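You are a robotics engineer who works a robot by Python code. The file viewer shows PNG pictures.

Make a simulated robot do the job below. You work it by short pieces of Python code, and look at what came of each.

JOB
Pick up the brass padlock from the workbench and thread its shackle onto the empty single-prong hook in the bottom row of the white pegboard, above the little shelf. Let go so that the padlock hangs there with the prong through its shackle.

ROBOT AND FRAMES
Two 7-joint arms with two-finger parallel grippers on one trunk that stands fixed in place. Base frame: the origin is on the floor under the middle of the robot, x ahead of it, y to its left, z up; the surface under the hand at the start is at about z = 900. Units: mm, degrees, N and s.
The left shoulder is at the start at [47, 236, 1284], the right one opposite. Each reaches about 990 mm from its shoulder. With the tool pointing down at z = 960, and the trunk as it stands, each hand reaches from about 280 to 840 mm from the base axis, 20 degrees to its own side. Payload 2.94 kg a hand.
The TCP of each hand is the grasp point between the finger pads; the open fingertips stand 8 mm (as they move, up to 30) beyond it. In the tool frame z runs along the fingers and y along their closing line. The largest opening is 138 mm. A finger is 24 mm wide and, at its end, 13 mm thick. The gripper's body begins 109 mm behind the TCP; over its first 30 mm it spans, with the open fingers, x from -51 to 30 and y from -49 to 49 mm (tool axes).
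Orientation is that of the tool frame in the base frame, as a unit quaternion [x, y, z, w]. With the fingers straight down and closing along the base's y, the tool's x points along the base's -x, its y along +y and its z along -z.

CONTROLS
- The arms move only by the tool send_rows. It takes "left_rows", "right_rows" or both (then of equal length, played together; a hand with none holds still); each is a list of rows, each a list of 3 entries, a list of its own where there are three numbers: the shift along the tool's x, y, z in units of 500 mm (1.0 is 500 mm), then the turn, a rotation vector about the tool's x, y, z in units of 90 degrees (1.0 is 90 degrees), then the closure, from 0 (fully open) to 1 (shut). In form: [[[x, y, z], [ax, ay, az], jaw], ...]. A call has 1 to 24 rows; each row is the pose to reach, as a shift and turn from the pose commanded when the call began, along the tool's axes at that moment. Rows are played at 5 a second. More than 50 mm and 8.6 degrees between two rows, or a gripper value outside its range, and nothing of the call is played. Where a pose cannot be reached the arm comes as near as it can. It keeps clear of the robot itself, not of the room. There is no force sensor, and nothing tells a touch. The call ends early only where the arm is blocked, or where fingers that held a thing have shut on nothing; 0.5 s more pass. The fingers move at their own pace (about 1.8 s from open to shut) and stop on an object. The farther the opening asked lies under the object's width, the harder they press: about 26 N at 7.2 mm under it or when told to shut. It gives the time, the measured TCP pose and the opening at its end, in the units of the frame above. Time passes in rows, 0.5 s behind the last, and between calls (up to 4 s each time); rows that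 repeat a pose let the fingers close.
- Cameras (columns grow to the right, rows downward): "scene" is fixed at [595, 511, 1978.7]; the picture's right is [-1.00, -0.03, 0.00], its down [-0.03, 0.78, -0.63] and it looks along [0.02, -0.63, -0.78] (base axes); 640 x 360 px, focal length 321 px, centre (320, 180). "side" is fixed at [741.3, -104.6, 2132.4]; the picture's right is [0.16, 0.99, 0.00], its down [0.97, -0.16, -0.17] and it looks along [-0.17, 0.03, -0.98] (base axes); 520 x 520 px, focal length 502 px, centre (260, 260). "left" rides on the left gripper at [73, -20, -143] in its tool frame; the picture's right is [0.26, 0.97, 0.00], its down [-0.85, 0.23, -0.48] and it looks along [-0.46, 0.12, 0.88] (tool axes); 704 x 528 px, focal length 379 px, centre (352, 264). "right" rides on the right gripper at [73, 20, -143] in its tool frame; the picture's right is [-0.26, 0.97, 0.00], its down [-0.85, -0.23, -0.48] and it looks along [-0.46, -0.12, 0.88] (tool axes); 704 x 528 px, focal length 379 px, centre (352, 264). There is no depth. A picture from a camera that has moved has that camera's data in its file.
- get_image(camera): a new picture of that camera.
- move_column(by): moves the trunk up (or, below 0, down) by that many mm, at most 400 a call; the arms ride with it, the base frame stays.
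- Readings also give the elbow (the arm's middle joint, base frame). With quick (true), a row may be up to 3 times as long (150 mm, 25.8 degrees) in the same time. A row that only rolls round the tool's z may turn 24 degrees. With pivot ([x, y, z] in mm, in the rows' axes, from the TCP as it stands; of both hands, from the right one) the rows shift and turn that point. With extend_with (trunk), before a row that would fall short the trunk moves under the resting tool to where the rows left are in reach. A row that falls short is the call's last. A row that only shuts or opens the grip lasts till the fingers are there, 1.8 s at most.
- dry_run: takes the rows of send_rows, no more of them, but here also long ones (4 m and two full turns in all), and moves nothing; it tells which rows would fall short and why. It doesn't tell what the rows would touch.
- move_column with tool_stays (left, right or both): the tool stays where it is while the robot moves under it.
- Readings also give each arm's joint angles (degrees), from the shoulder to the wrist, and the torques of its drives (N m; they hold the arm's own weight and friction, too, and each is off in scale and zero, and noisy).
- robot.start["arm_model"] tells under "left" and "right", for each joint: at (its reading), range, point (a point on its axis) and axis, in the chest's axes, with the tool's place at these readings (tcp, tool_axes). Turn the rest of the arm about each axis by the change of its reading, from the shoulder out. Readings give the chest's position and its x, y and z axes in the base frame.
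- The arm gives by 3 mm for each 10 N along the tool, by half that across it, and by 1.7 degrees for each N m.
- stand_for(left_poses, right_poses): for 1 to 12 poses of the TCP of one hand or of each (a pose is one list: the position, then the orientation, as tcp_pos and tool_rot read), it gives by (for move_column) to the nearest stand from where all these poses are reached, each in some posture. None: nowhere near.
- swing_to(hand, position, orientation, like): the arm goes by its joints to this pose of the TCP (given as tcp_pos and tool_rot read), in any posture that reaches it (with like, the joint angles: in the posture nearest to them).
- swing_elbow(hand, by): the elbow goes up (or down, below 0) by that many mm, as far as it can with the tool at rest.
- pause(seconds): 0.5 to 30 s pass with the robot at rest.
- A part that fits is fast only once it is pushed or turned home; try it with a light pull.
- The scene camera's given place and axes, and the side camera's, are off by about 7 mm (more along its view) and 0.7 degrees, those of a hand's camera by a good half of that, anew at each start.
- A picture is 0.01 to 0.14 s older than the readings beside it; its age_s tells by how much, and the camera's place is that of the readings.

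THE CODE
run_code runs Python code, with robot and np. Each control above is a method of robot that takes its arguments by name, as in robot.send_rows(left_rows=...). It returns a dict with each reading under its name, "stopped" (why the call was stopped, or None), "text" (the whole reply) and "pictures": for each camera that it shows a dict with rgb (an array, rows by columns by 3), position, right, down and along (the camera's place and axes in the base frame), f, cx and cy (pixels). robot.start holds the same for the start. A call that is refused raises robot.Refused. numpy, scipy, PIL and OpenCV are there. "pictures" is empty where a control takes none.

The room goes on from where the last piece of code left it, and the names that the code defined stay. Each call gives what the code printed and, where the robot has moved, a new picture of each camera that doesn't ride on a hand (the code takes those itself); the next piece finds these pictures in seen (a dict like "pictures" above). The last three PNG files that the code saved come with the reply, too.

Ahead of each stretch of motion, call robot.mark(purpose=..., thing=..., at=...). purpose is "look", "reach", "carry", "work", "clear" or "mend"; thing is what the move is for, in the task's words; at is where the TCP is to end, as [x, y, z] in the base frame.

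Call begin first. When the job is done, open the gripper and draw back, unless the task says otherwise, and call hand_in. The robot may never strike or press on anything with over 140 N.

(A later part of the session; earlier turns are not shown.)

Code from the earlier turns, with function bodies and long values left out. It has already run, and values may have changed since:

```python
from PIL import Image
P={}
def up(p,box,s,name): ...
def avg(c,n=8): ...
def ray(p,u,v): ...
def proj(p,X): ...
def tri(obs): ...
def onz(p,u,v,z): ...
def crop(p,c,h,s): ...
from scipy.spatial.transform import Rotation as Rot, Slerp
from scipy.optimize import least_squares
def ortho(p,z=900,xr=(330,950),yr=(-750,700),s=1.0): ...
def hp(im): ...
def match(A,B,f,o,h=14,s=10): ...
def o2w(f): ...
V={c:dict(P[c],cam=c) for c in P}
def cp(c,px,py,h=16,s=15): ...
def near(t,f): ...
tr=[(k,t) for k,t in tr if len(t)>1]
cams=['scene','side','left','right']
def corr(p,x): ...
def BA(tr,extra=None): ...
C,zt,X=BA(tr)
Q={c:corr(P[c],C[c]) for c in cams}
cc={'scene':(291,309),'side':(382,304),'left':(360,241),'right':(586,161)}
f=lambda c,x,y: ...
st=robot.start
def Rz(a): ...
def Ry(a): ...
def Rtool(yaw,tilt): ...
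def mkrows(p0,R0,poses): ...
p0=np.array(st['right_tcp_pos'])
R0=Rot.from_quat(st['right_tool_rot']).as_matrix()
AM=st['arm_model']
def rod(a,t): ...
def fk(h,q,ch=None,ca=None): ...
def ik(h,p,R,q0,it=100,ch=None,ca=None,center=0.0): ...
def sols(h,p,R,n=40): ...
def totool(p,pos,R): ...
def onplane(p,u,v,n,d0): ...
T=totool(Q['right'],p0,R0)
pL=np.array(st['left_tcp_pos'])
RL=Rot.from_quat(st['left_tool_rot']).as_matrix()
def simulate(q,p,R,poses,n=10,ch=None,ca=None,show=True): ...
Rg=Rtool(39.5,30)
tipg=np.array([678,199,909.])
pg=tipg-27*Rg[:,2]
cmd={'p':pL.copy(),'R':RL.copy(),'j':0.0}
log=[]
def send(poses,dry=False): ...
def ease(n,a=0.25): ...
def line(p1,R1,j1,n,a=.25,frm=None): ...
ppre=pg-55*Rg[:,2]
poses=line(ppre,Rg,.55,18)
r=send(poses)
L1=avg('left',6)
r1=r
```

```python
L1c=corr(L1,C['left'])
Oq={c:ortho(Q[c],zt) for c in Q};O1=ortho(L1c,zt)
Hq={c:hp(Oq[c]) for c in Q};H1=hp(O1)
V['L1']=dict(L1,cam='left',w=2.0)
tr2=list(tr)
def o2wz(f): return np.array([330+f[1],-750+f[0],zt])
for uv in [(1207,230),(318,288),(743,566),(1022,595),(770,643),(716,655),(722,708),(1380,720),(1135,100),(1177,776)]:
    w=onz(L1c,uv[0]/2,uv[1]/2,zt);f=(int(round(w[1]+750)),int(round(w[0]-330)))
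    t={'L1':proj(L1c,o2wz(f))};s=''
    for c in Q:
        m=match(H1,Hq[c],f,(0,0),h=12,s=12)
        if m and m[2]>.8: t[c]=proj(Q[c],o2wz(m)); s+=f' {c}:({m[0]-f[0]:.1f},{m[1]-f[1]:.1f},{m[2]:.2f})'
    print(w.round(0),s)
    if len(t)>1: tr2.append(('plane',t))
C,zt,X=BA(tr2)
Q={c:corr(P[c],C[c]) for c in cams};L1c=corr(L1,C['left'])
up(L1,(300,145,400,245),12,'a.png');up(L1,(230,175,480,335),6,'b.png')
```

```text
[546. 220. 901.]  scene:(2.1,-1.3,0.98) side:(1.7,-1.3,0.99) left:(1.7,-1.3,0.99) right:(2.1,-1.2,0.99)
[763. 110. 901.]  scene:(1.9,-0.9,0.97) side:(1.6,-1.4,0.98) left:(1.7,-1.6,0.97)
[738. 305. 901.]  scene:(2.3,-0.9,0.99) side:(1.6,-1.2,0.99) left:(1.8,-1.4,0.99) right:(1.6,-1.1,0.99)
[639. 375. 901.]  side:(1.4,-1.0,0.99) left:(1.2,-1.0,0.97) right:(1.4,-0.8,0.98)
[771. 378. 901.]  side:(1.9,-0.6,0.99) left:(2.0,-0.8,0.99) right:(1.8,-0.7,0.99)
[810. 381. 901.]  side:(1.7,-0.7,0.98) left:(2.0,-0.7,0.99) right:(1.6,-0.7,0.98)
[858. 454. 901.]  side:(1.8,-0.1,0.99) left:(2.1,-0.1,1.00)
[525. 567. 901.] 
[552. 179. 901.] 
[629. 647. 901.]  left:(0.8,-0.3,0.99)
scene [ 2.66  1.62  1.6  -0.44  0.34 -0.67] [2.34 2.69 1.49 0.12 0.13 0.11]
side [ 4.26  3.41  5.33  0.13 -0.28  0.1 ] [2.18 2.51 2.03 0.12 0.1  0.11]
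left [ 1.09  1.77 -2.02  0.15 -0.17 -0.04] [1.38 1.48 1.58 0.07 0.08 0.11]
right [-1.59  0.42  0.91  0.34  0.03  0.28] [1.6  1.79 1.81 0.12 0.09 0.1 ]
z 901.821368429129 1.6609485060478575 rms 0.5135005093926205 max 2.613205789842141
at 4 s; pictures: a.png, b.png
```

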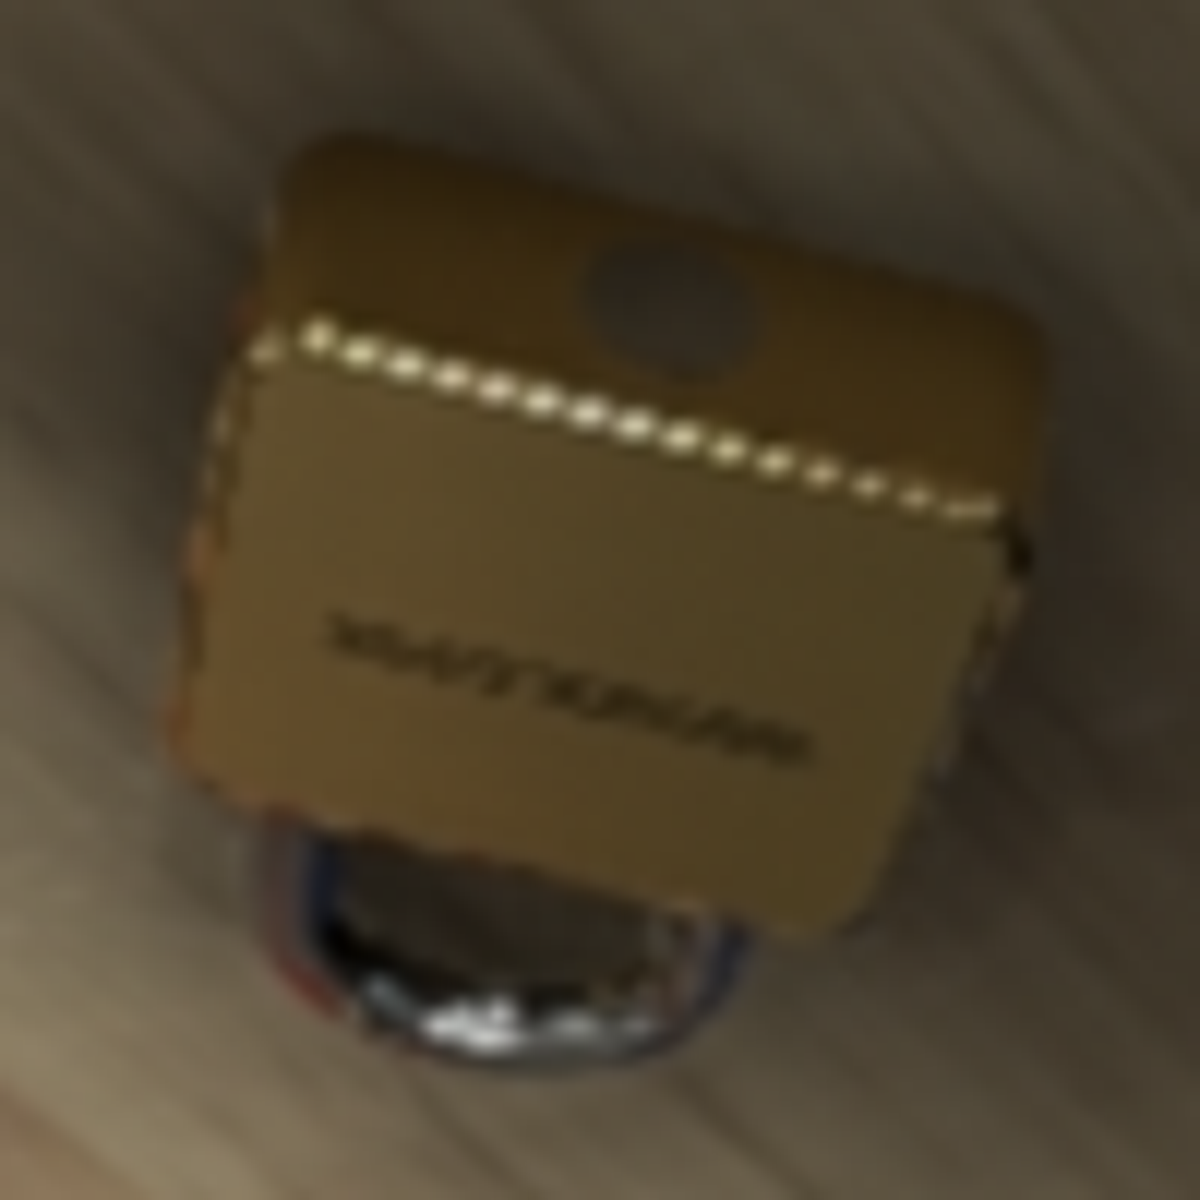

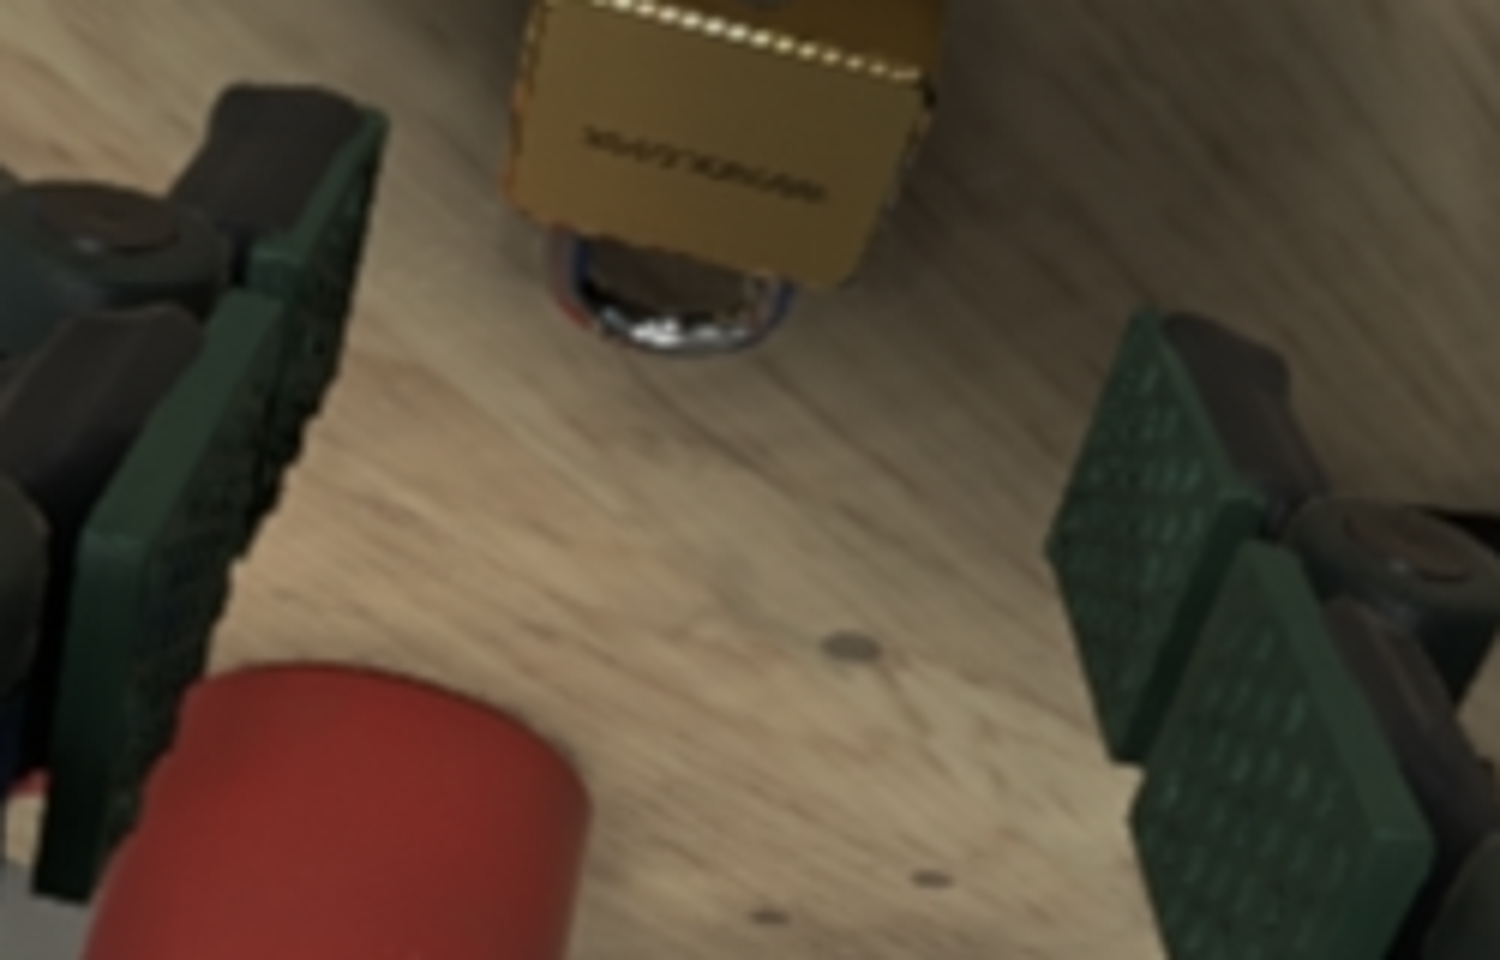

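```python
def pose_of(r): return np.array(r['left_tcp_pos']),Rot.from_quat(r['left_tool_rot']).as_matrix()
rr=robot.get_image(camera='left');print(rr.keys())
p1,R1=pose_of(r1)
T1=totool(L1c,p1,R1);T0=totool(Q['left'],pL,RL)
print({k:totool(L1,p1,R1)[k].round(4) for k in ['position','right','down','along']})
print({k:totool(P['left'],pL,RL)[k].round(4) for k in ['position','right','down','along']})
for TT in [T1,totool(L1,p1,R1)]:
  for x,y in [(1140,305),(1044,552),(1233,497),(1115,760),(1245,540),(1127,820),(1378,838)]: print(onplane(TT,230+x/6,175+y/6,[0,1,0],30.75).round(1))
  for x,y in [(1140,305),(390,113),(1233,497),(295,262),(1378,838),(143,545)]: print('x=11.5',onplane(TT,230+x/6,175+y/6,[1,0,0],11.5).round(1))
# padlock model: frame origin body centre, a=u (to shackle), b=width, c=normal
sph=np.array([[np.cos(a)*np.cos(b),np.sin(a)*np.cos(b),np.sin(b)] for a in np.linspace(0,2*np.pi,24,endpoint=False) for b in np.linspace(-np.pi/2,np.pi/2,13)])
def bodypts(Hh,Ww,Tt,r):
    return np.vstack([np.array([sa*(Hh/2-r),sb*(Ww/2-r),sc*(Tt/2-r)])+r*sph for sa in(-1,1) for sb in(-1,1) for sc in(-1,1)])
def shackle(Hh,leg,Rs,n=40):
    a=np.linspace(-np.pi/2,np.pi/2,n);l=np.linspace(0,leg,10)
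    return np.vstack([np.c_[Hh/2+l,-Rs+0*l,0*l],np.c_[Hh/2+leg+Rs*np.cos(a),Rs*np.sin(a),0*a],np.c_[Hh/2+l[::-1],Rs+0*l,0*l]])
from scipy.spatial import ConvexHull
def hulld(uv,pts):
    E=ConvexHull(uv).equations;return (pts@E[:,:2].T+E[:,2]).max(1)
def curved(uv,pts):
    a=uv[:-1];b=uv[1:];d=b-a;t=np.clip(((pts[:,None]-a)*d).sum(-1)/((d*d).sum(-1)+1e-9),0,1)
    return np.linalg.norm(pts[:,None]-(a+t[...,None]*d),axis=-1).min(1)
bo=np.array([(360,130),(550,174),(750,227),(980,290),(1045,335),(1045,450),(1025,590),(950,755),(875,900),(810,942),(600,885),(400,835),(230,795),(165,735),(185,570),(225,370),(262,240),(295,160)])/12+[300,145]
so=np.array([(245,870),(262,960),(330,1025),(430,1065),(540,1080),(640,1062),(720,1015),(755,950)])/12+[300,145]
br=np.array([cp(cc['right'],x,y,24,15) for x,y in [(1070,872),(950,985),(843,1100),(920,1185),(1040,1260),(1160,1160),(1275,1035),(1200,950)]])
sr=np.array([cp(cc['right'],x,y,24,15) for x,y in [(1100,1275),(1180,1303),(1260,1275),(1318,1190),(1290,1095)]])
bs=np.array([cp(cc['side'],x,y,24,15) for x,y in [(1030,172),(945,260),(875,352),(955,432),(1040,492),(1125,402),(1198,305),(1120,232)]])
ss=np.array([cp(cc['side'],x,y,24,15) for x,y in [(1105,495),(1185,542),(1250,510),(1276,440),(1230,365)]])
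def resl(x):
    cx,cy,yaw,Hh,Ww,Tt,r,leg,Rs,rw=x;c=np.array([cx,cy,zt+Tt/2]);R=Rz(yaw)
    B=bodypts(Hh,Ww,Tt,r)@R.T+c;S=shackle(Hh,leg,Rs)@R.T+c;o=[]
    for cam,b,s in [(L1c,bo,so),(Q['right'],br,sr),(Q['side'],bs,ss)]:
        o.append(hulld(proj(cam,B),b)/.4)
        o.append((curved(proj(cam,S),s)-rw*cam['f']/((S.mean(0)-cam['position'])@cam['along']))/.4)
    o.append([(rw-3)/.2]);return np.concatenate(o)
s=least_squares(resl,[676,197,39.5,35,38,15,3,9,12,3],diff_step=1e-5);print(s.x.round(2),np.sqrt((s.fun**2).mean()));LK=s.x
```

```text
dict_keys(['stopped', 'text', 'taken', 'pictures'])
{'position': array([  71.4287,  -20.3658, -144.2645]), 'right': array([ 0.2625,  0.965 , -0.0025]), 'down': array([-0.8489,  0.2297, -0.476 ]), 'along': array([-0.4588,  0.127 ,  0.8794])}
{'position': array([  73.0391,  -19.6423, -144.1609]), 'right': array([2.612e-01, 9.653e-01, 4.000e-04]), 'down': array([-0.8484,  0.2298, -0.4771]), 'along': array([-0.4605,  0.1242,  0.8789])}
[11.9 30.8 22.5]
[-11.7  30.8  22.8]
[ 13.3  30.8 -13.6]
[ -9.2  30.8 -12.3]
[ 12.7  30.8 -18.6]
[ -9.7  30.8 -19. ]
[ 13.3  30.8 -51.7]
x=11.5 [11.5 31.1 23.7]
x=11.5 [ 11.5 -30.5  23.4]
x=11.5 [11.5 32.3 -9.5]
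x=11.5 [ 11.5 -32.3  -9.2]
x=11.5 [ 11.5  32.3 -48.7]
x=11.5 [ 11.5 -33.3 -47.9]
[11.3 30.7 26.7]
[-12.6  30.7  26.9]
[12.5 30.7 -9.4]
[-10.2  30.7  -8.2]
[ 12.   30.7 -14.4]
[-10.7  30.7 -14.9]
[ 12.5  30.8 -47.8]
x=11.5 [11.5 30.6 26.1]
x=11.5 [ 11.5 -31.   25.8]
x=11.5 [11.5 31.7 -7. ]
x=11.5 [ 11.5 -33.   -6.5]
x=11.5 [ 11.5  31.7 -46.1]
x=11.5 [ 11.5 -34.1 -45.2]
[677.23 195.59  40.98  36.85  39.93  16.86   4.41  11.23  11.91   2.9 ] 0.8403839141221864
at 4 s; pictures: none, as the robot has not moved
```

```python
Rg=Rtool(41,30);pg=np.array([671.9,191.0,933.2])
robot.mark(purpose='reach',thing='brass padlock',at=[float(v) for v in pg])
r2=send(line(pg,Rg,.60,5,a=.35))
L2=avg('left',6);up(L2,(200,150,500,380),5,'a.png')
L2c=corr(L2,C['left'])
def campose(p): return np.array(p['position']),np.stack([p['right'],p['down'],p['along']],1)
Tn=totool(P['left'],pL,RL);mp=np.array([73,-19.7,-143.3]);mR=campose(Tn)[1]
def tcp_from(p):
    c,M=campose(p);R=Rot.from_matrix(M@mR.T).as_matrix();return c-R@mp,R
print(tcp_from(L1)[0],ppre,tcp_from(L2)[0],pg)
```

```text
stopped None pos [672.2, 191.1, 934.1] err [0.3 0.1 0.9] [ 0.04 -0.13 -0.32] open 55.7
[109.8, 37.8, -124.9, 81.9, -92.0, 56.2, -71.7] [26.77, 10.54, 5.91, -4.46, -0.04, 0.28, 0.02] [412.0, 310.7, 1383.1] [17.6, 0.8, 1243.9]
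[647.43959294 173.7632377  981.00158889] [646.36339208 172.92079297 980.01408311] [672.74738686 192.95188447 932.90642235] [671.9 191.  933.2]
at 6 s; pictures: scene, side, a.png
```

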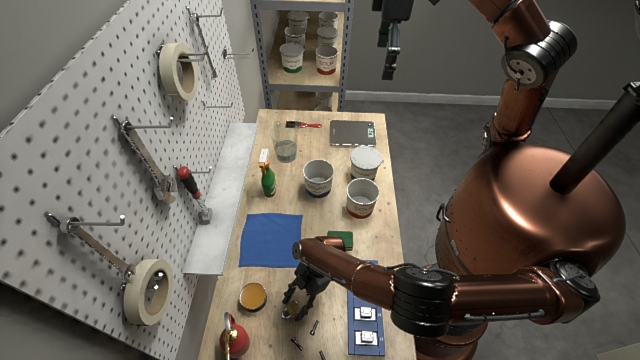

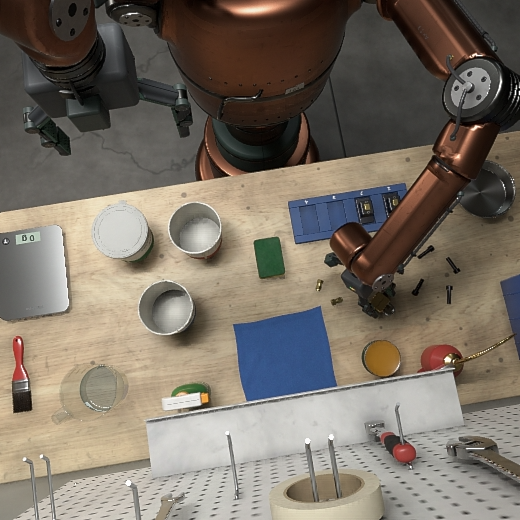

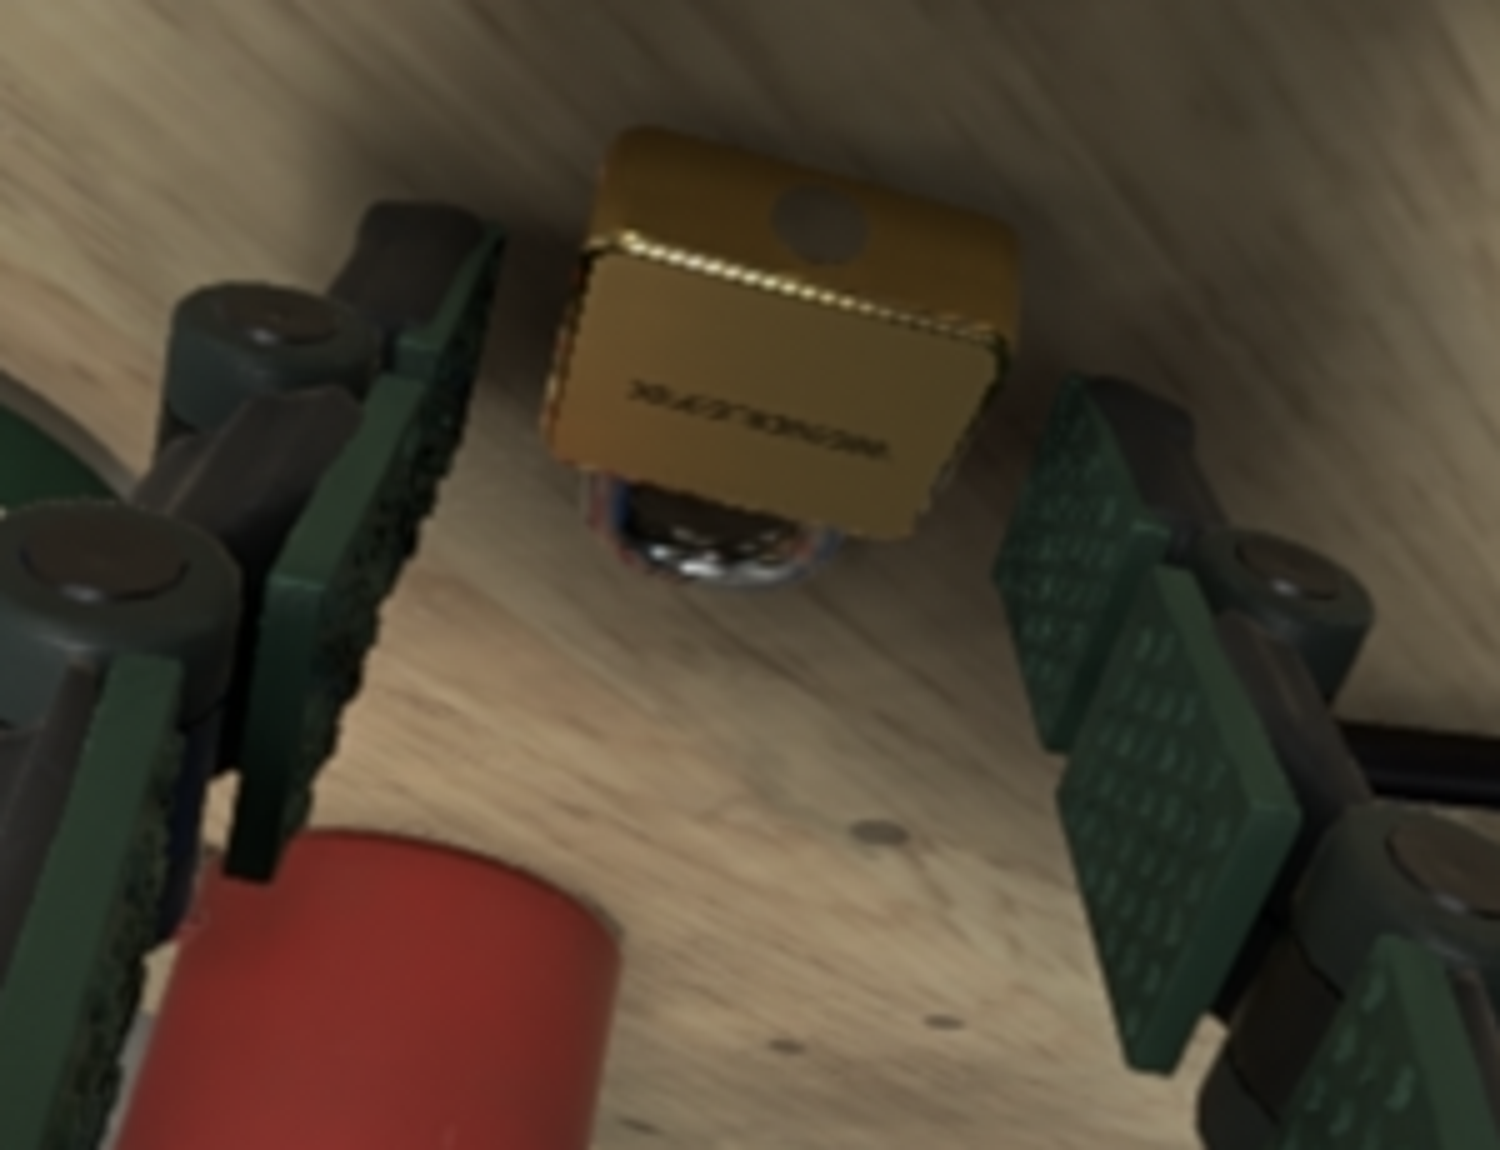

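```python
from PIL import ImageDraw
def overlay(p,cam,box,s,curves,name,gain=1.0):
    im=Image.fromarray(np.clip(p['rgb']*gain,0,255).astype(np.uint8)).crop(box); im=im.resize((im.width*s,im.height*s),Image.BICUBIC);d=ImageDraw.Draw(im)
    for pts,col,hull in curves:
        uv=(proj(cam,pts)-box[:2])*s
        if hull: v=ConvexHull(uv).vertices;uv=uv[np.r_[v,v[0]]]
        d.line([tuple(x) for x in uv],fill=col,width=1)
    im.save(name)
cx,cy,yaw,Hh,Ww,Tt,rr_,leg,Rs,rw=LK
c0=np.array([cx,cy,zt+Tt/2]);Rl=Rz(yaw);Bm=bodypts(Hh,Ww,Tt,rr_);Sm=shackle(Hh,leg,Rs)
overlay(L2,L2c,(280,160,440,290),8,[(Bm@Rl.T+c0,'lime',True),(Sm@Rl.T+c0,'red',False)],'a.png',1.5)
p2,R2=tcp_from(L2);T2=totool(L2c,p2,R2)
for z in [22,24,26,28]:
    a=onplane(T2,200+505/5,150+225/5,[0,0,1],z);b=onplane(T2,200+1068/5,150+374/5,[0,0,1],z)
    print(z,a.round(1),b.round(1),'in lock frame',(Rl.T@(p2+R2@a-c0)).round(1),(Rl.T@(p2+R2@b-c0)).round(1))
```

```text
22 [ 13.7 -27.4  22. ] [13.3 27.4 22. ] in lock frame [ -6.1 -26.5  -3.2] [-5.5 28.3 -3.1]
24 [ 13.  -27.5  24. ] [12.6 27.9 24. ] in lock frame [ -4.5 -26.6  -4.6] [-3.9 28.8 -4.5]
26 [ 12.3 -27.6  26. ] [11.9 28.5 26. ] in lock frame [ -2.9 -26.7  -6. ] [-2.3 29.4 -5.8]
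28 [ 11.6 -27.7  28. ] [11.2 29.  28. ] in lock frame [ -1.3 -26.8  -7.4] [-0.7 29.9 -7.2]
at 6 s; pictures: a.png
```

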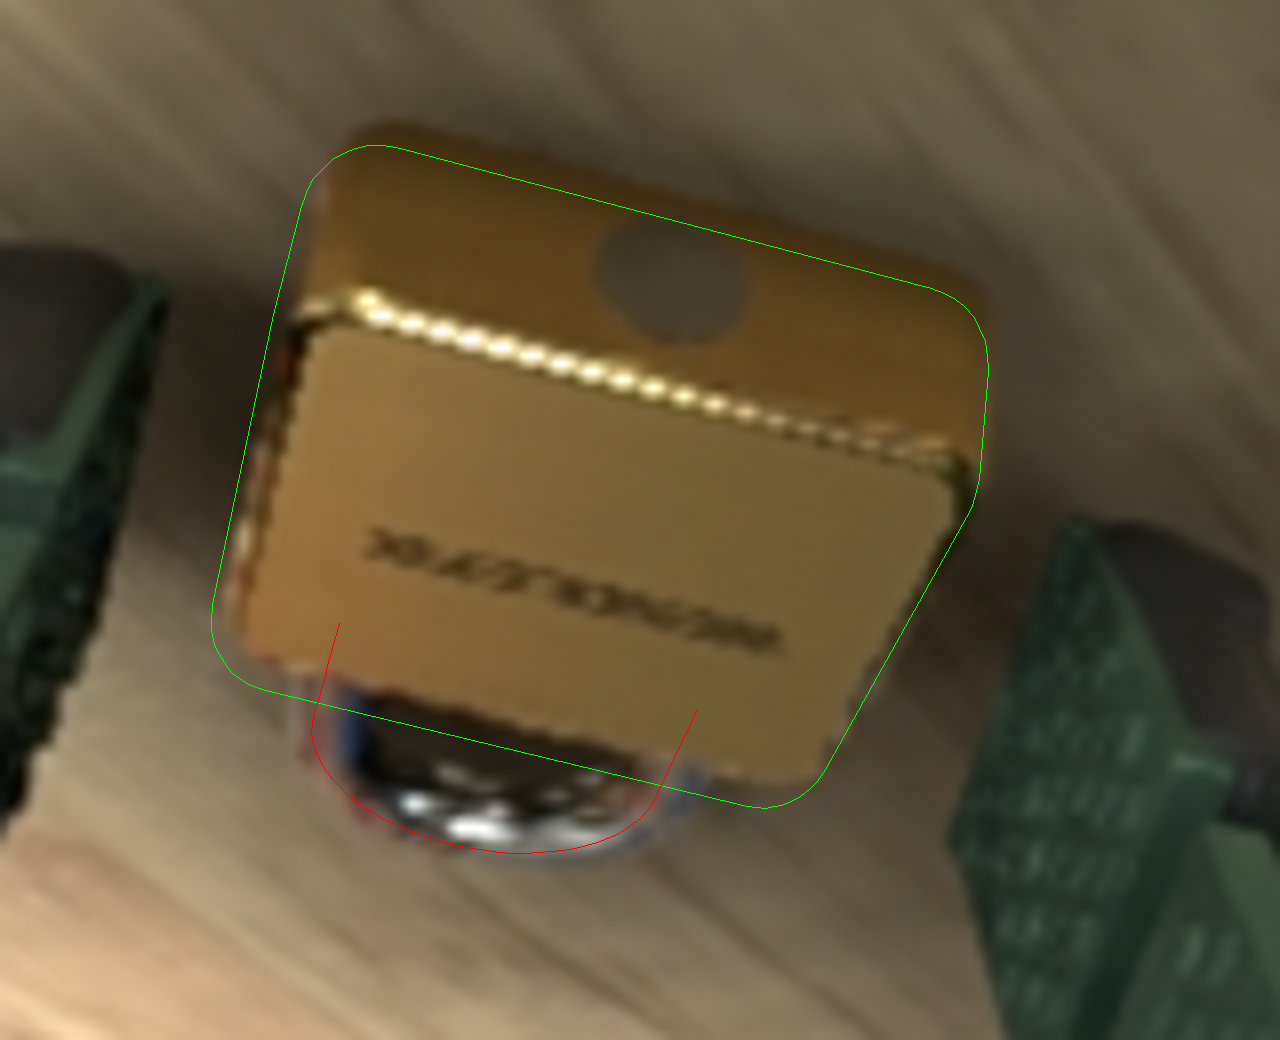

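```python
r3=send([(pg,Rg,1.0)])
L3=avg('left',4)
if 34<r3['left_opening']<43:
    robot.mark(purpose='carry',thing='brass padlock',at=[780.,-164.,1420.])
    r4=send(line(pg+[-3,-8,60],Rg,1.0,4,a=.35))
    L4=avg('left',4)
    W=Image.new('RGB',(1600,800));W.paste(crop(L3,(356,230),80,5),(0,0));W.paste(crop(L4,(356,230),80,5),(800,0));W.save('a.png')
```

```text
stopped None pos [671.8, 191.4, 933.9] err [-0.1  0.4  0.7] [0.01 0.03 0.12] open 40.0
[109.7, 37.7, -124.8, 81.9, -91.9, 56.4, -71.4] [27.09, 10.61, 5.93, -5.35, -0.02, 0.43, 0.0] [412.0, 310.7, 1383.1] [17.8, 0.8, 1243.8]
stopped None pos [668.2, 183.1, 994.8] err [-0.7  0.1  1.6] [0.01 0.03 0.12] open 40.0
[115.0, 40.4, -123.4, 84.1, -88.1, 60.1, -74.6] [27.51, 10.14, 6.28, -5.91, 0.13, 0.4, 0.04] [399.7, 319.6, 1420.3] [17.9, -0.3, 1245.6]
at 8 s; pictures: scene, side, a.png
```

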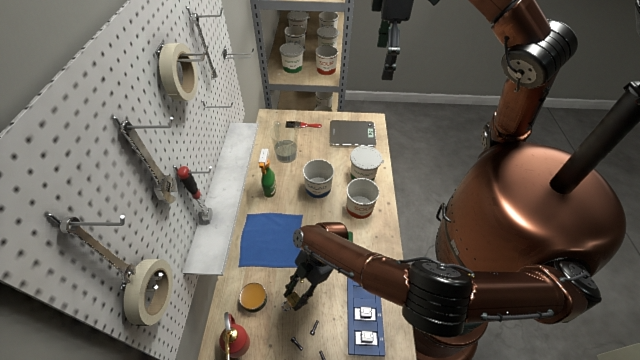

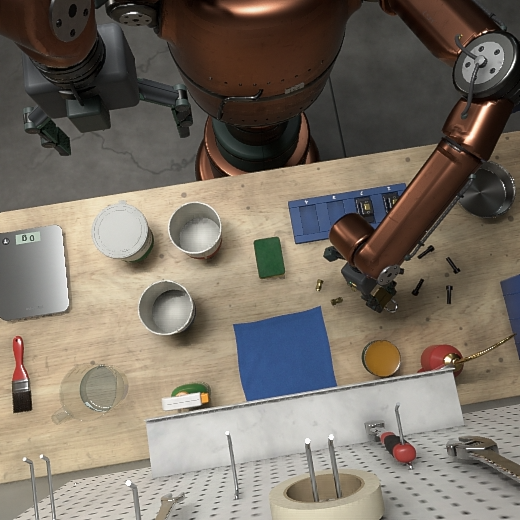

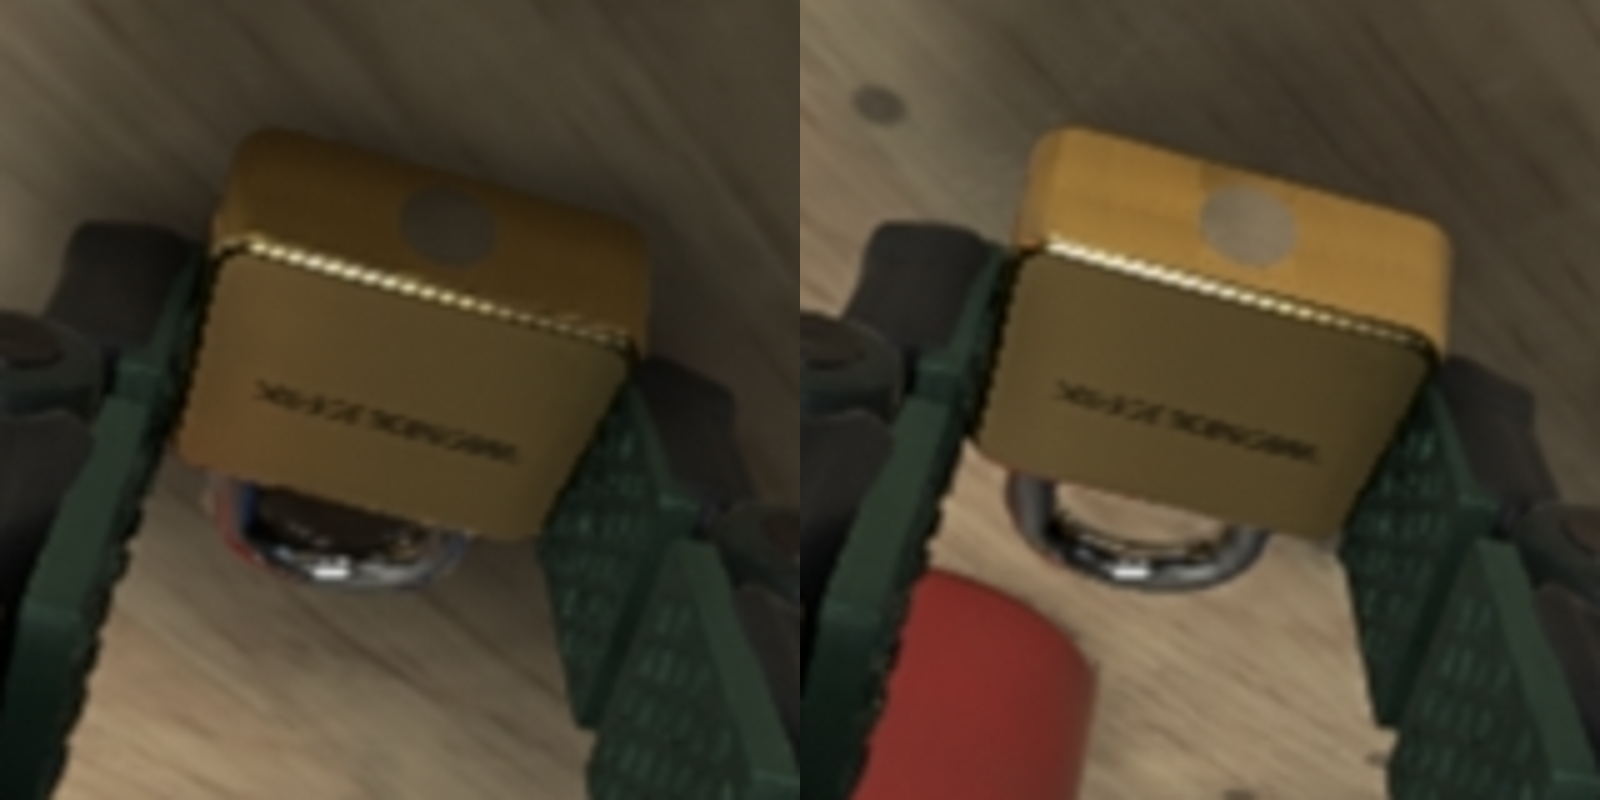

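```python
p3,R3=tcp_from(L3);TC=totool(corr(L3,C['left']),p3,R3)
bo4=np.array([cp((356,230),x,y,80,5) for x,y in [(1070,126),(1200,156),(1320,187),(1420,214),(1451,245),(1447,340),(1325,538),(1200,514),(1080,486),(985,462),(1013,225),(1033,150)]])
so4=np.array([cp((356,230),x,y,80,5) for x,y in [(1005,495),(1022,540),(1075,576),(1150,592),(1210,586),(1255,557)]])
si4=np.array([cp((356,230),x,y,80,5) for x,y in [(1055,500),(1075,522),(1115,538),(1160,543),(1205,535)]])
Rt0=R3.T@Rl;ct0=R3.T@(c0-p3)
def resh(x):
    R=Rt0@Rot.from_rotvec(np.radians(x[3:6])).as_matrix();c=ct0+Rt0@x[:3]
    B=Bm@R.T+c;S=shackle(Hh,x[6],x[7])@R.T+c;k=x[8]*TC['f']/((S.mean(0)-TC['position'])@TC['along'])
    return np.r_[hulld(proj(TC,B),bo4)/.4,(curved(proj(TC,S),so4)-k)/.4,(curved(proj(TC,S),si4)-k)/.4,x[:3]/[2,3,1],x[3:6]/[1,1,2],(x[6]-leg)/1,(x[7]-Rs)/1,(x[8]-rw)/.3]
s=least_squares(resh,np.r_[np.full(6,.01),leg,Rs,rw]);print(s.x.round(2),np.sqrt((s.fun**2).mean()))
Rt=Rt0@Rot.from_rotvec(np.radians(s.x[3:6])).as_matrix();ct=ct0+Rt0@s.x[:3];leg,Rs,rw=s.x[6:];Sm=shackle(Hh,leg,Rs)
print(ct.round(1),Rt.round(3))
print('tip',tri([(Q['scene'],232.5,102.6),(Q['side'],227.3,433.0)]))
print('bend',tri([(Q['scene'],231.2,106.8),(Q['side'],229.2,436.0)]))
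print('root',tri([(Q['scene'],205.3,107.3),(Q['side'],236.8,490)]))
# same hook shape seen closer by the scene camera (upper row)
for nm,pts in dict(near=[(367,652),(366,668),(240,671)],mid=[(514,357),(510,377),(395,381)],far=[(667,27),(661,47),(597,49)]).items():
    t=onplane(Q['scene'],pts[0][0]/3,pts[0][1]/3,[1,0,0],842.5)
    print(nm,t.round(1),[ (onplane(Q['scene'],u/3,v/3,[0,1,0],t[1])-t).round(1) for u,v in pts[1:]])
up(P['scene'],(196,92,240,116),30,'a.png');up(P['scene'],(40,200,140,240),14,'b.png')
```

```text
[-1.3   1.4  -1.8  -0.54 -0.11  0.03 10.99 11.77  2.7 ] 0.5058606913211786
[ 8.4  0.3 23.2] [[-0.867  0.003 -0.498]
 [-0.002  1.     0.009]
 [ 0.498  0.009 -0.867]]
tip (array([ 843.1, -163.9, 1439.1]), [array([ 0.1, -0. ]), array([0.1, 0.2])])
bend (array([ 849.2, -163.2, 1425.6]), [array([ 0.1, -0. ]), array([0. , 0.2])])
root (array([ 919.6, -163.9, 1420.2]), [array([ 0.3, -0. ]), array([0.2, 0.6])])
near [ 842.5  309.1 1631.9] [array([  6.8,   0. , -13.4]), array([ 65.2,   0. , -20.5])]
mid [ 842.5  123.9 1631.2] [array([  7.3,   0. , -14.5]), array([ 73.6,   0. , -20.6])]
far [ 842.5 -243.5 1641.5] [array([  8.1,   0. , -15.2]), array([ 59. ,  -0. , -18.2])]
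at 8 s; pictures: a.png, b.png
```

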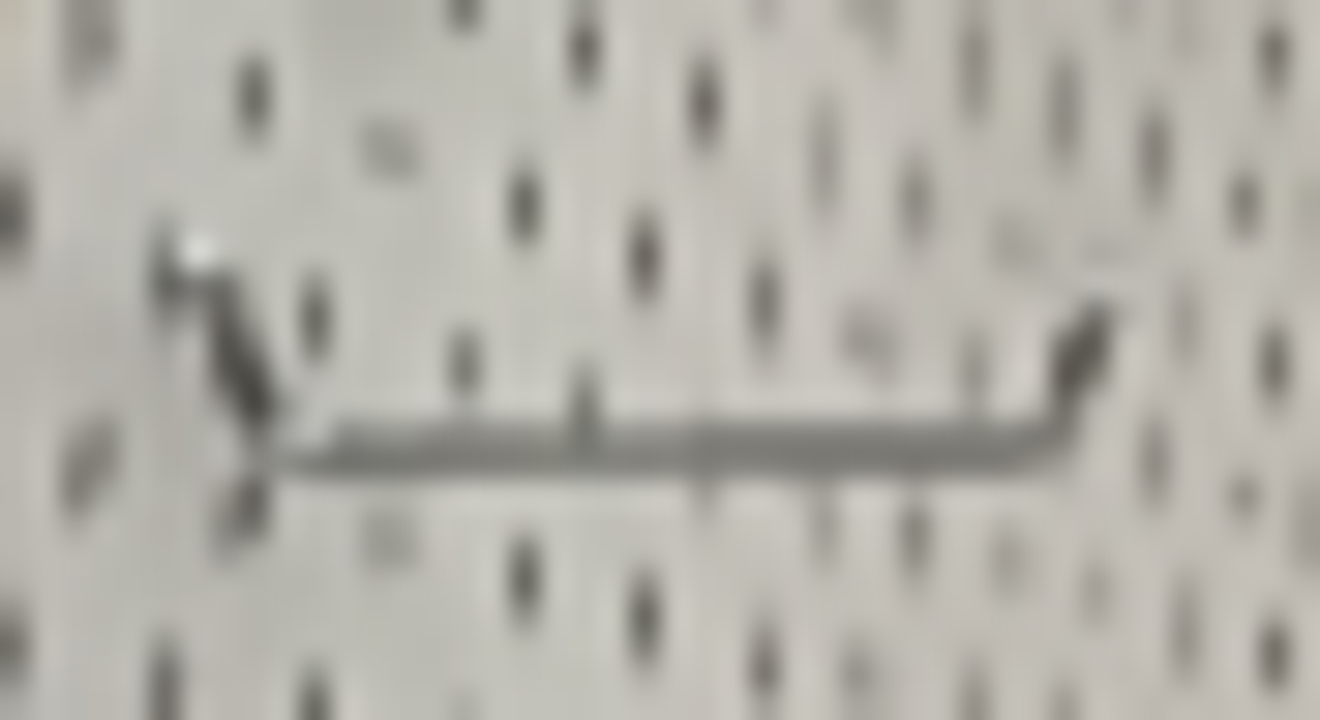

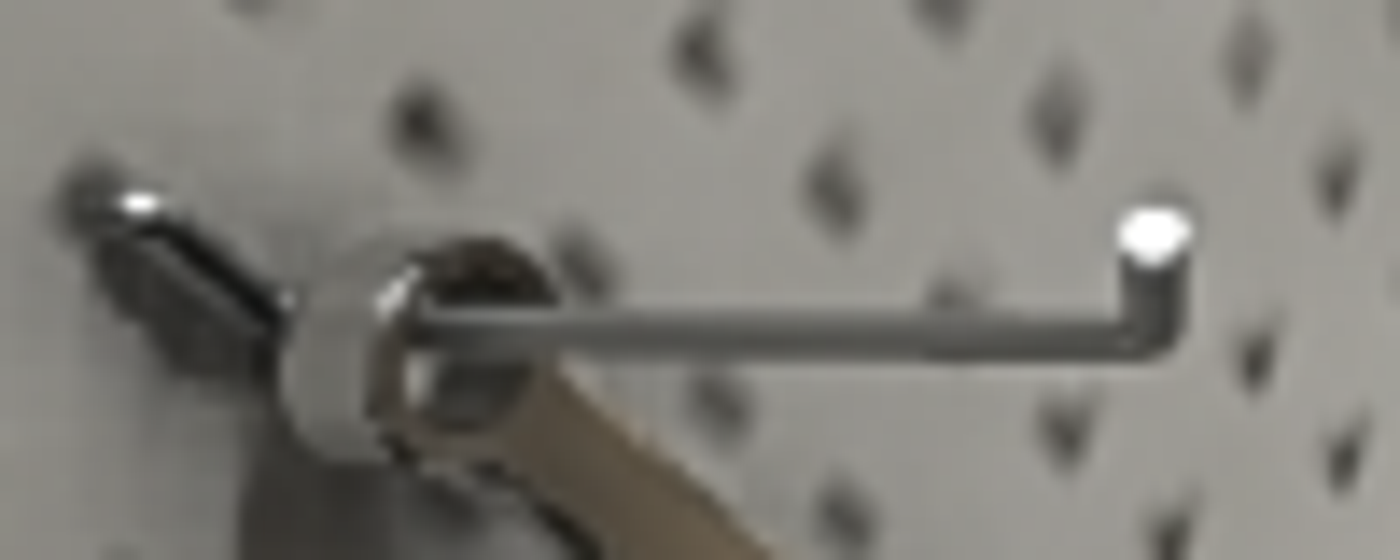

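```python
def hookpts(T):
    T=np.array(T,float);B=T+[7,0,-13.8];Ro=T+[77,0,-19.7]
    return np.vstack([np.linspace(T,B,16),np.linspace(B,Ro,70)[1:]])
def clearance(p,R,HK):
    Rw=R@Rt;c=p+R@ct;h=(HK-c)@Rw
    q=abs(h)-(np.array([Hh,Ww,Tt])/2)   # sharp box, on the safe side
    db=(np.linalg.norm(np.maximum(q,0),axis=1)+np.minimum(q.max(1),0)).min()-2.5
    ds=np.linalg.norm(h[:,None]-Sm,axis=-1).min()-rw-2.5
    return db,ds
hole=ct+Rt@[Hh/2+10.5,0,0];print('hole in tool',hole)
Tip=np.array([843,-163.8,1439.]);HK=hookpts(Tip)
for pit in [90]:
    R=Rtool(0,pit);print('hole offset',R@hole)
    print('    ',' '.join(f'{dx:4d}' for dx in range(-21,40,3)))
    for dz in range(18,-25,-2):
        print(f'{dz:4d}',' '.join(f'{min(clearance(Tip+[dx,0,dz]-R@hole,R,HK)):4.1f}' for dx in range(-21,40,3)))
```

```text
hole in tool [-16.68634452   0.22842781  37.58088482]
hole offset [37.58088482  0.22842781 16.68634452]
      -21  -18  -15  -12   -9   -6   -3    0    3    6    9   12   15   18   21   24   27   30   33   36   39
  18 17.0 14.1 11.2  8.5  5.8  3.2  0.6 -2.0 -4.6 -7.2 -9.8 -10.6 -10.7 -10.7 -10.7 -10.7 -10.6 -10.5 -10.7 -10.8 -10.9
  16 16.6 13.6 10.7  7.8  4.9  2.2 -0.4 -3.0 -5.6 -8.2 -10.4 -10.8 -10.8 -10.8 -10.8 -10.8 -10.7 -10.5 -10.6 -10.8 -10.9
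  14 16.4 13.4 10.4  7.4  4.5  1.5 -1.4 -4.0 -5.7 -7.7 -9.8 -10.9 -10.9 -10.9 -10.9 -10.9 -10.7 -10.6 -10.5 -10.7 -10.9
  12 16.5 13.5 10.5  7.5  4.5  1.6 -1.1 -3.2 -5.0 -7.1 -9.1 -10.8 -10.8 -10.8 -10.8 -10.9 -10.8 -10.7 -10.5 -10.6 -10.8
  10 16.7 13.8 10.8  8.0  5.2  2.5 -0.1 -2.5 -4.4 -6.5 -8.5 -10.3 -10.7 -10.7 -10.6 -10.8 -10.9 -10.7 -10.6 -10.5 -10.7
   8 17.1 14.3 11.5  8.7  6.1  3.4  0.7 -1.8 -3.8 -5.9 -7.8 -9.6 -10.5 -10.5 -10.6 -10.7 -10.9 -10.8 -10.6 -10.5 -10.6
   6 17.1 15.0 12.3  9.6  7.0  4.3  1.6 -1.0 -3.2 -5.3 -7.1 -8.9 -10.6 -10.6 -10.5 -10.7 -10.8 -10.9 -10.7 -10.5 -10.6
   4 15.7 13.7 11.9 10.6  7.9  5.2  2.5 -0.1 -2.6 -4.7 -6.4 -8.2 -10.3 -10.7 -10.5 -10.6 -10.8 -10.9 -10.8 -10.6 -10.5
   2 14.3 12.2 10.3  8.7  7.8  6.1  3.4  0.8 -1.9 -3.9 -5.7 -7.6 -9.7 -10.3 -10.5 -10.5 -10.7 -10.8 -10.9 -10.7 -10.5
   0 13.1 10.8  8.7  7.0  5.8  5.4  4.3  1.7 -1.0 -3.2 -5.0 -6.5 -8.0 -9.0 -9.2 -9.4 -9.6 -9.8 -10.0 -10.2 -10.3
  -2 12.0  9.5  7.2  5.3  3.9  3.4  4.0  2.6 -0.1 -1.7 -3.2 -4.7 -6.2 -7.3 -7.5 -7.7 -7.9 -8.1 -8.3 -8.5 -8.7
  -4 11.1  8.4  5.9  3.7  2.0  1.4  2.1  3.5  1.5 -0.0 -1.5 -3.0 -4.5 -6.0 -6.2 -6.4 -6.6 -6.8 -7.0 -7.2 -7.4
  -6 10.4  7.6  4.8  2.3  0.3 -0.5  0.4  2.5  3.2  1.7  0.2 -1.3 -2.7 -4.2 -4.5 -4.7 -4.8 -5.0 -5.2 -5.4 -5.6
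  -8  9.9  7.0  4.1  1.3 -1.3 -2.5 -1.1  1.5  4.1  3.5  2.0  0.5 -1.0 -2.5 -3.1 -3.3 -3.5 -3.7 -3.9 -4.1 -4.3
 -10  9.7  6.7  3.7  0.7 -2.2 -4.4 -2.1  0.5  3.2  5.2  3.7  2.2  0.7 -0.8 -1.4 -1.6 -1.9 -2.1 -2.3 -2.4 -2.6
 -12  9.8  6.8  3.8  0.9 -2.0 -4.5 -3.0 -0.4  2.3  5.0  5.4  3.9  2.5  1.0  0.5  0.2  0.0 -0.2 -0.5 -0.7 -1.0
 -14 10.1  7.2  4.3  1.6 -1.0 -3.7 -3.8 -1.2  1.4  4.1  5.9  5.7  4.2  2.8  2.5  2.2  2.0  1.7  1.5  1.2  1.0
 -16 10.6  7.9  5.2  2.5 -0.1 -2.8 -4.6 -2.1  0.5  3.2  3.9  4.1  4.4  4.6  4.5  4.2  4.0  3.7  3.5  3.2  3.0
 -18 11.4  8.8  6.1  3.4  0.7 -1.9 -4.4 -3.0 -0.4  1.7  1.9  2.2  2.4  2.7  2.9  3.2  3.4  3.7  3.9  4.2  4.4
 -20 12.3  9.7  7.0  4.3  1.6 -1.0 -3.6 -3.9 -1.3 -0.3 -0.1  0.2  0.4  0.7  0.9  1.2  1.4  1.7  1.9  2.2  2.4
 -22 13.2 10.6  7.9  5.2  2.6 -0.1 -2.8 -4.5 -2.6 -2.3 -2.1 -1.8 -1.5 -1.3 -1.0 -0.8 -0.6 -0.3 -0.1  0.2  0.4
 -24 14.1 11.5  8.8  6.1  3.5  0.8 -1.9 -4.4 -4.4 -4.2 -4.0 -3.8 -3.5 -3.3 -3.0 -2.8 -2.5 -2.3 -2.0 -1.8 -1.5
at 8 s; pictures: none, as the robot has not moved
```

```python
pa=cmd['p'].copy();pb=np.array([768.,-158,1382]);pc=np.array([690.,-100,1200])
poses=[]
for s_ in ease(18,.25):
    poses.append(((1-s_)**2*pa+2*s_*(1-s_)*pc+s_**2*pb,Rtool(41*(1-s_),30+62*s_),1.0))
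print(np.array([p for p,_,_ in poses]).round(0).tolist())
t=send(poses+[([783,-164,1423],Rtool(0,92),1.0)],True);print(t)
if t.startswith('every row'):
    robot.mark(purpose='carry',thing='brass padlock',at=[783.,-164.,1423.])
    r5=send(poses)
    L5=avg('left',6);S5=avg('scene',6);D5=avg('side',6)
    up(L5,(0,0,704,528),2,'a.png');up(S5,(190,80,300,150),12,'b.png');up(D5,(170,370,280,510),8,'c.png')
```

```text
[[669.0, 178.0, 997.0], [670.0, 164.0, 1007.0], [672.0, 142.0, 1024.0], [675.0, 112.0, 1047.0], [680.0, 77.0, 1077.0], [685.0, 43.0, 1106.0], [691.0, 11.0, 1136.0], [697.0, -18.0, 1165.0], [704.0, -44.0, 1194.0], [712.0, -68.0, 1223.0], [720.0, -90.0, 1251.0], [729.0, -109.0, 1279.0], [739.0, -125.0, 1307.0], [749.0, -139.0, 1334.0], [757.0, -148.0, 1355.0], [763.0, -154.0, 1370.0], [767.0, -157.0, 1379.0], [768.0, -158.0, 1382.0]]
every row is in reach
stopped None pos [765.8, -159.3, 1383.1] err [-2.2 -1.3  1.1] [ 0.17  0.06 -0.32] open 40.0
[142.6, 10.1, -121.7, 66.1, -125.1, 56.9, -66.6] [24.09, 20.35, 2.48, -10.26, -2.37, 1.0, 0.03] [301.2, 82.2, 1515.0] [17.3, 0.8, 1245.1]
at 12 s; pictures: scene, side, a.png, b.png, c.png
```

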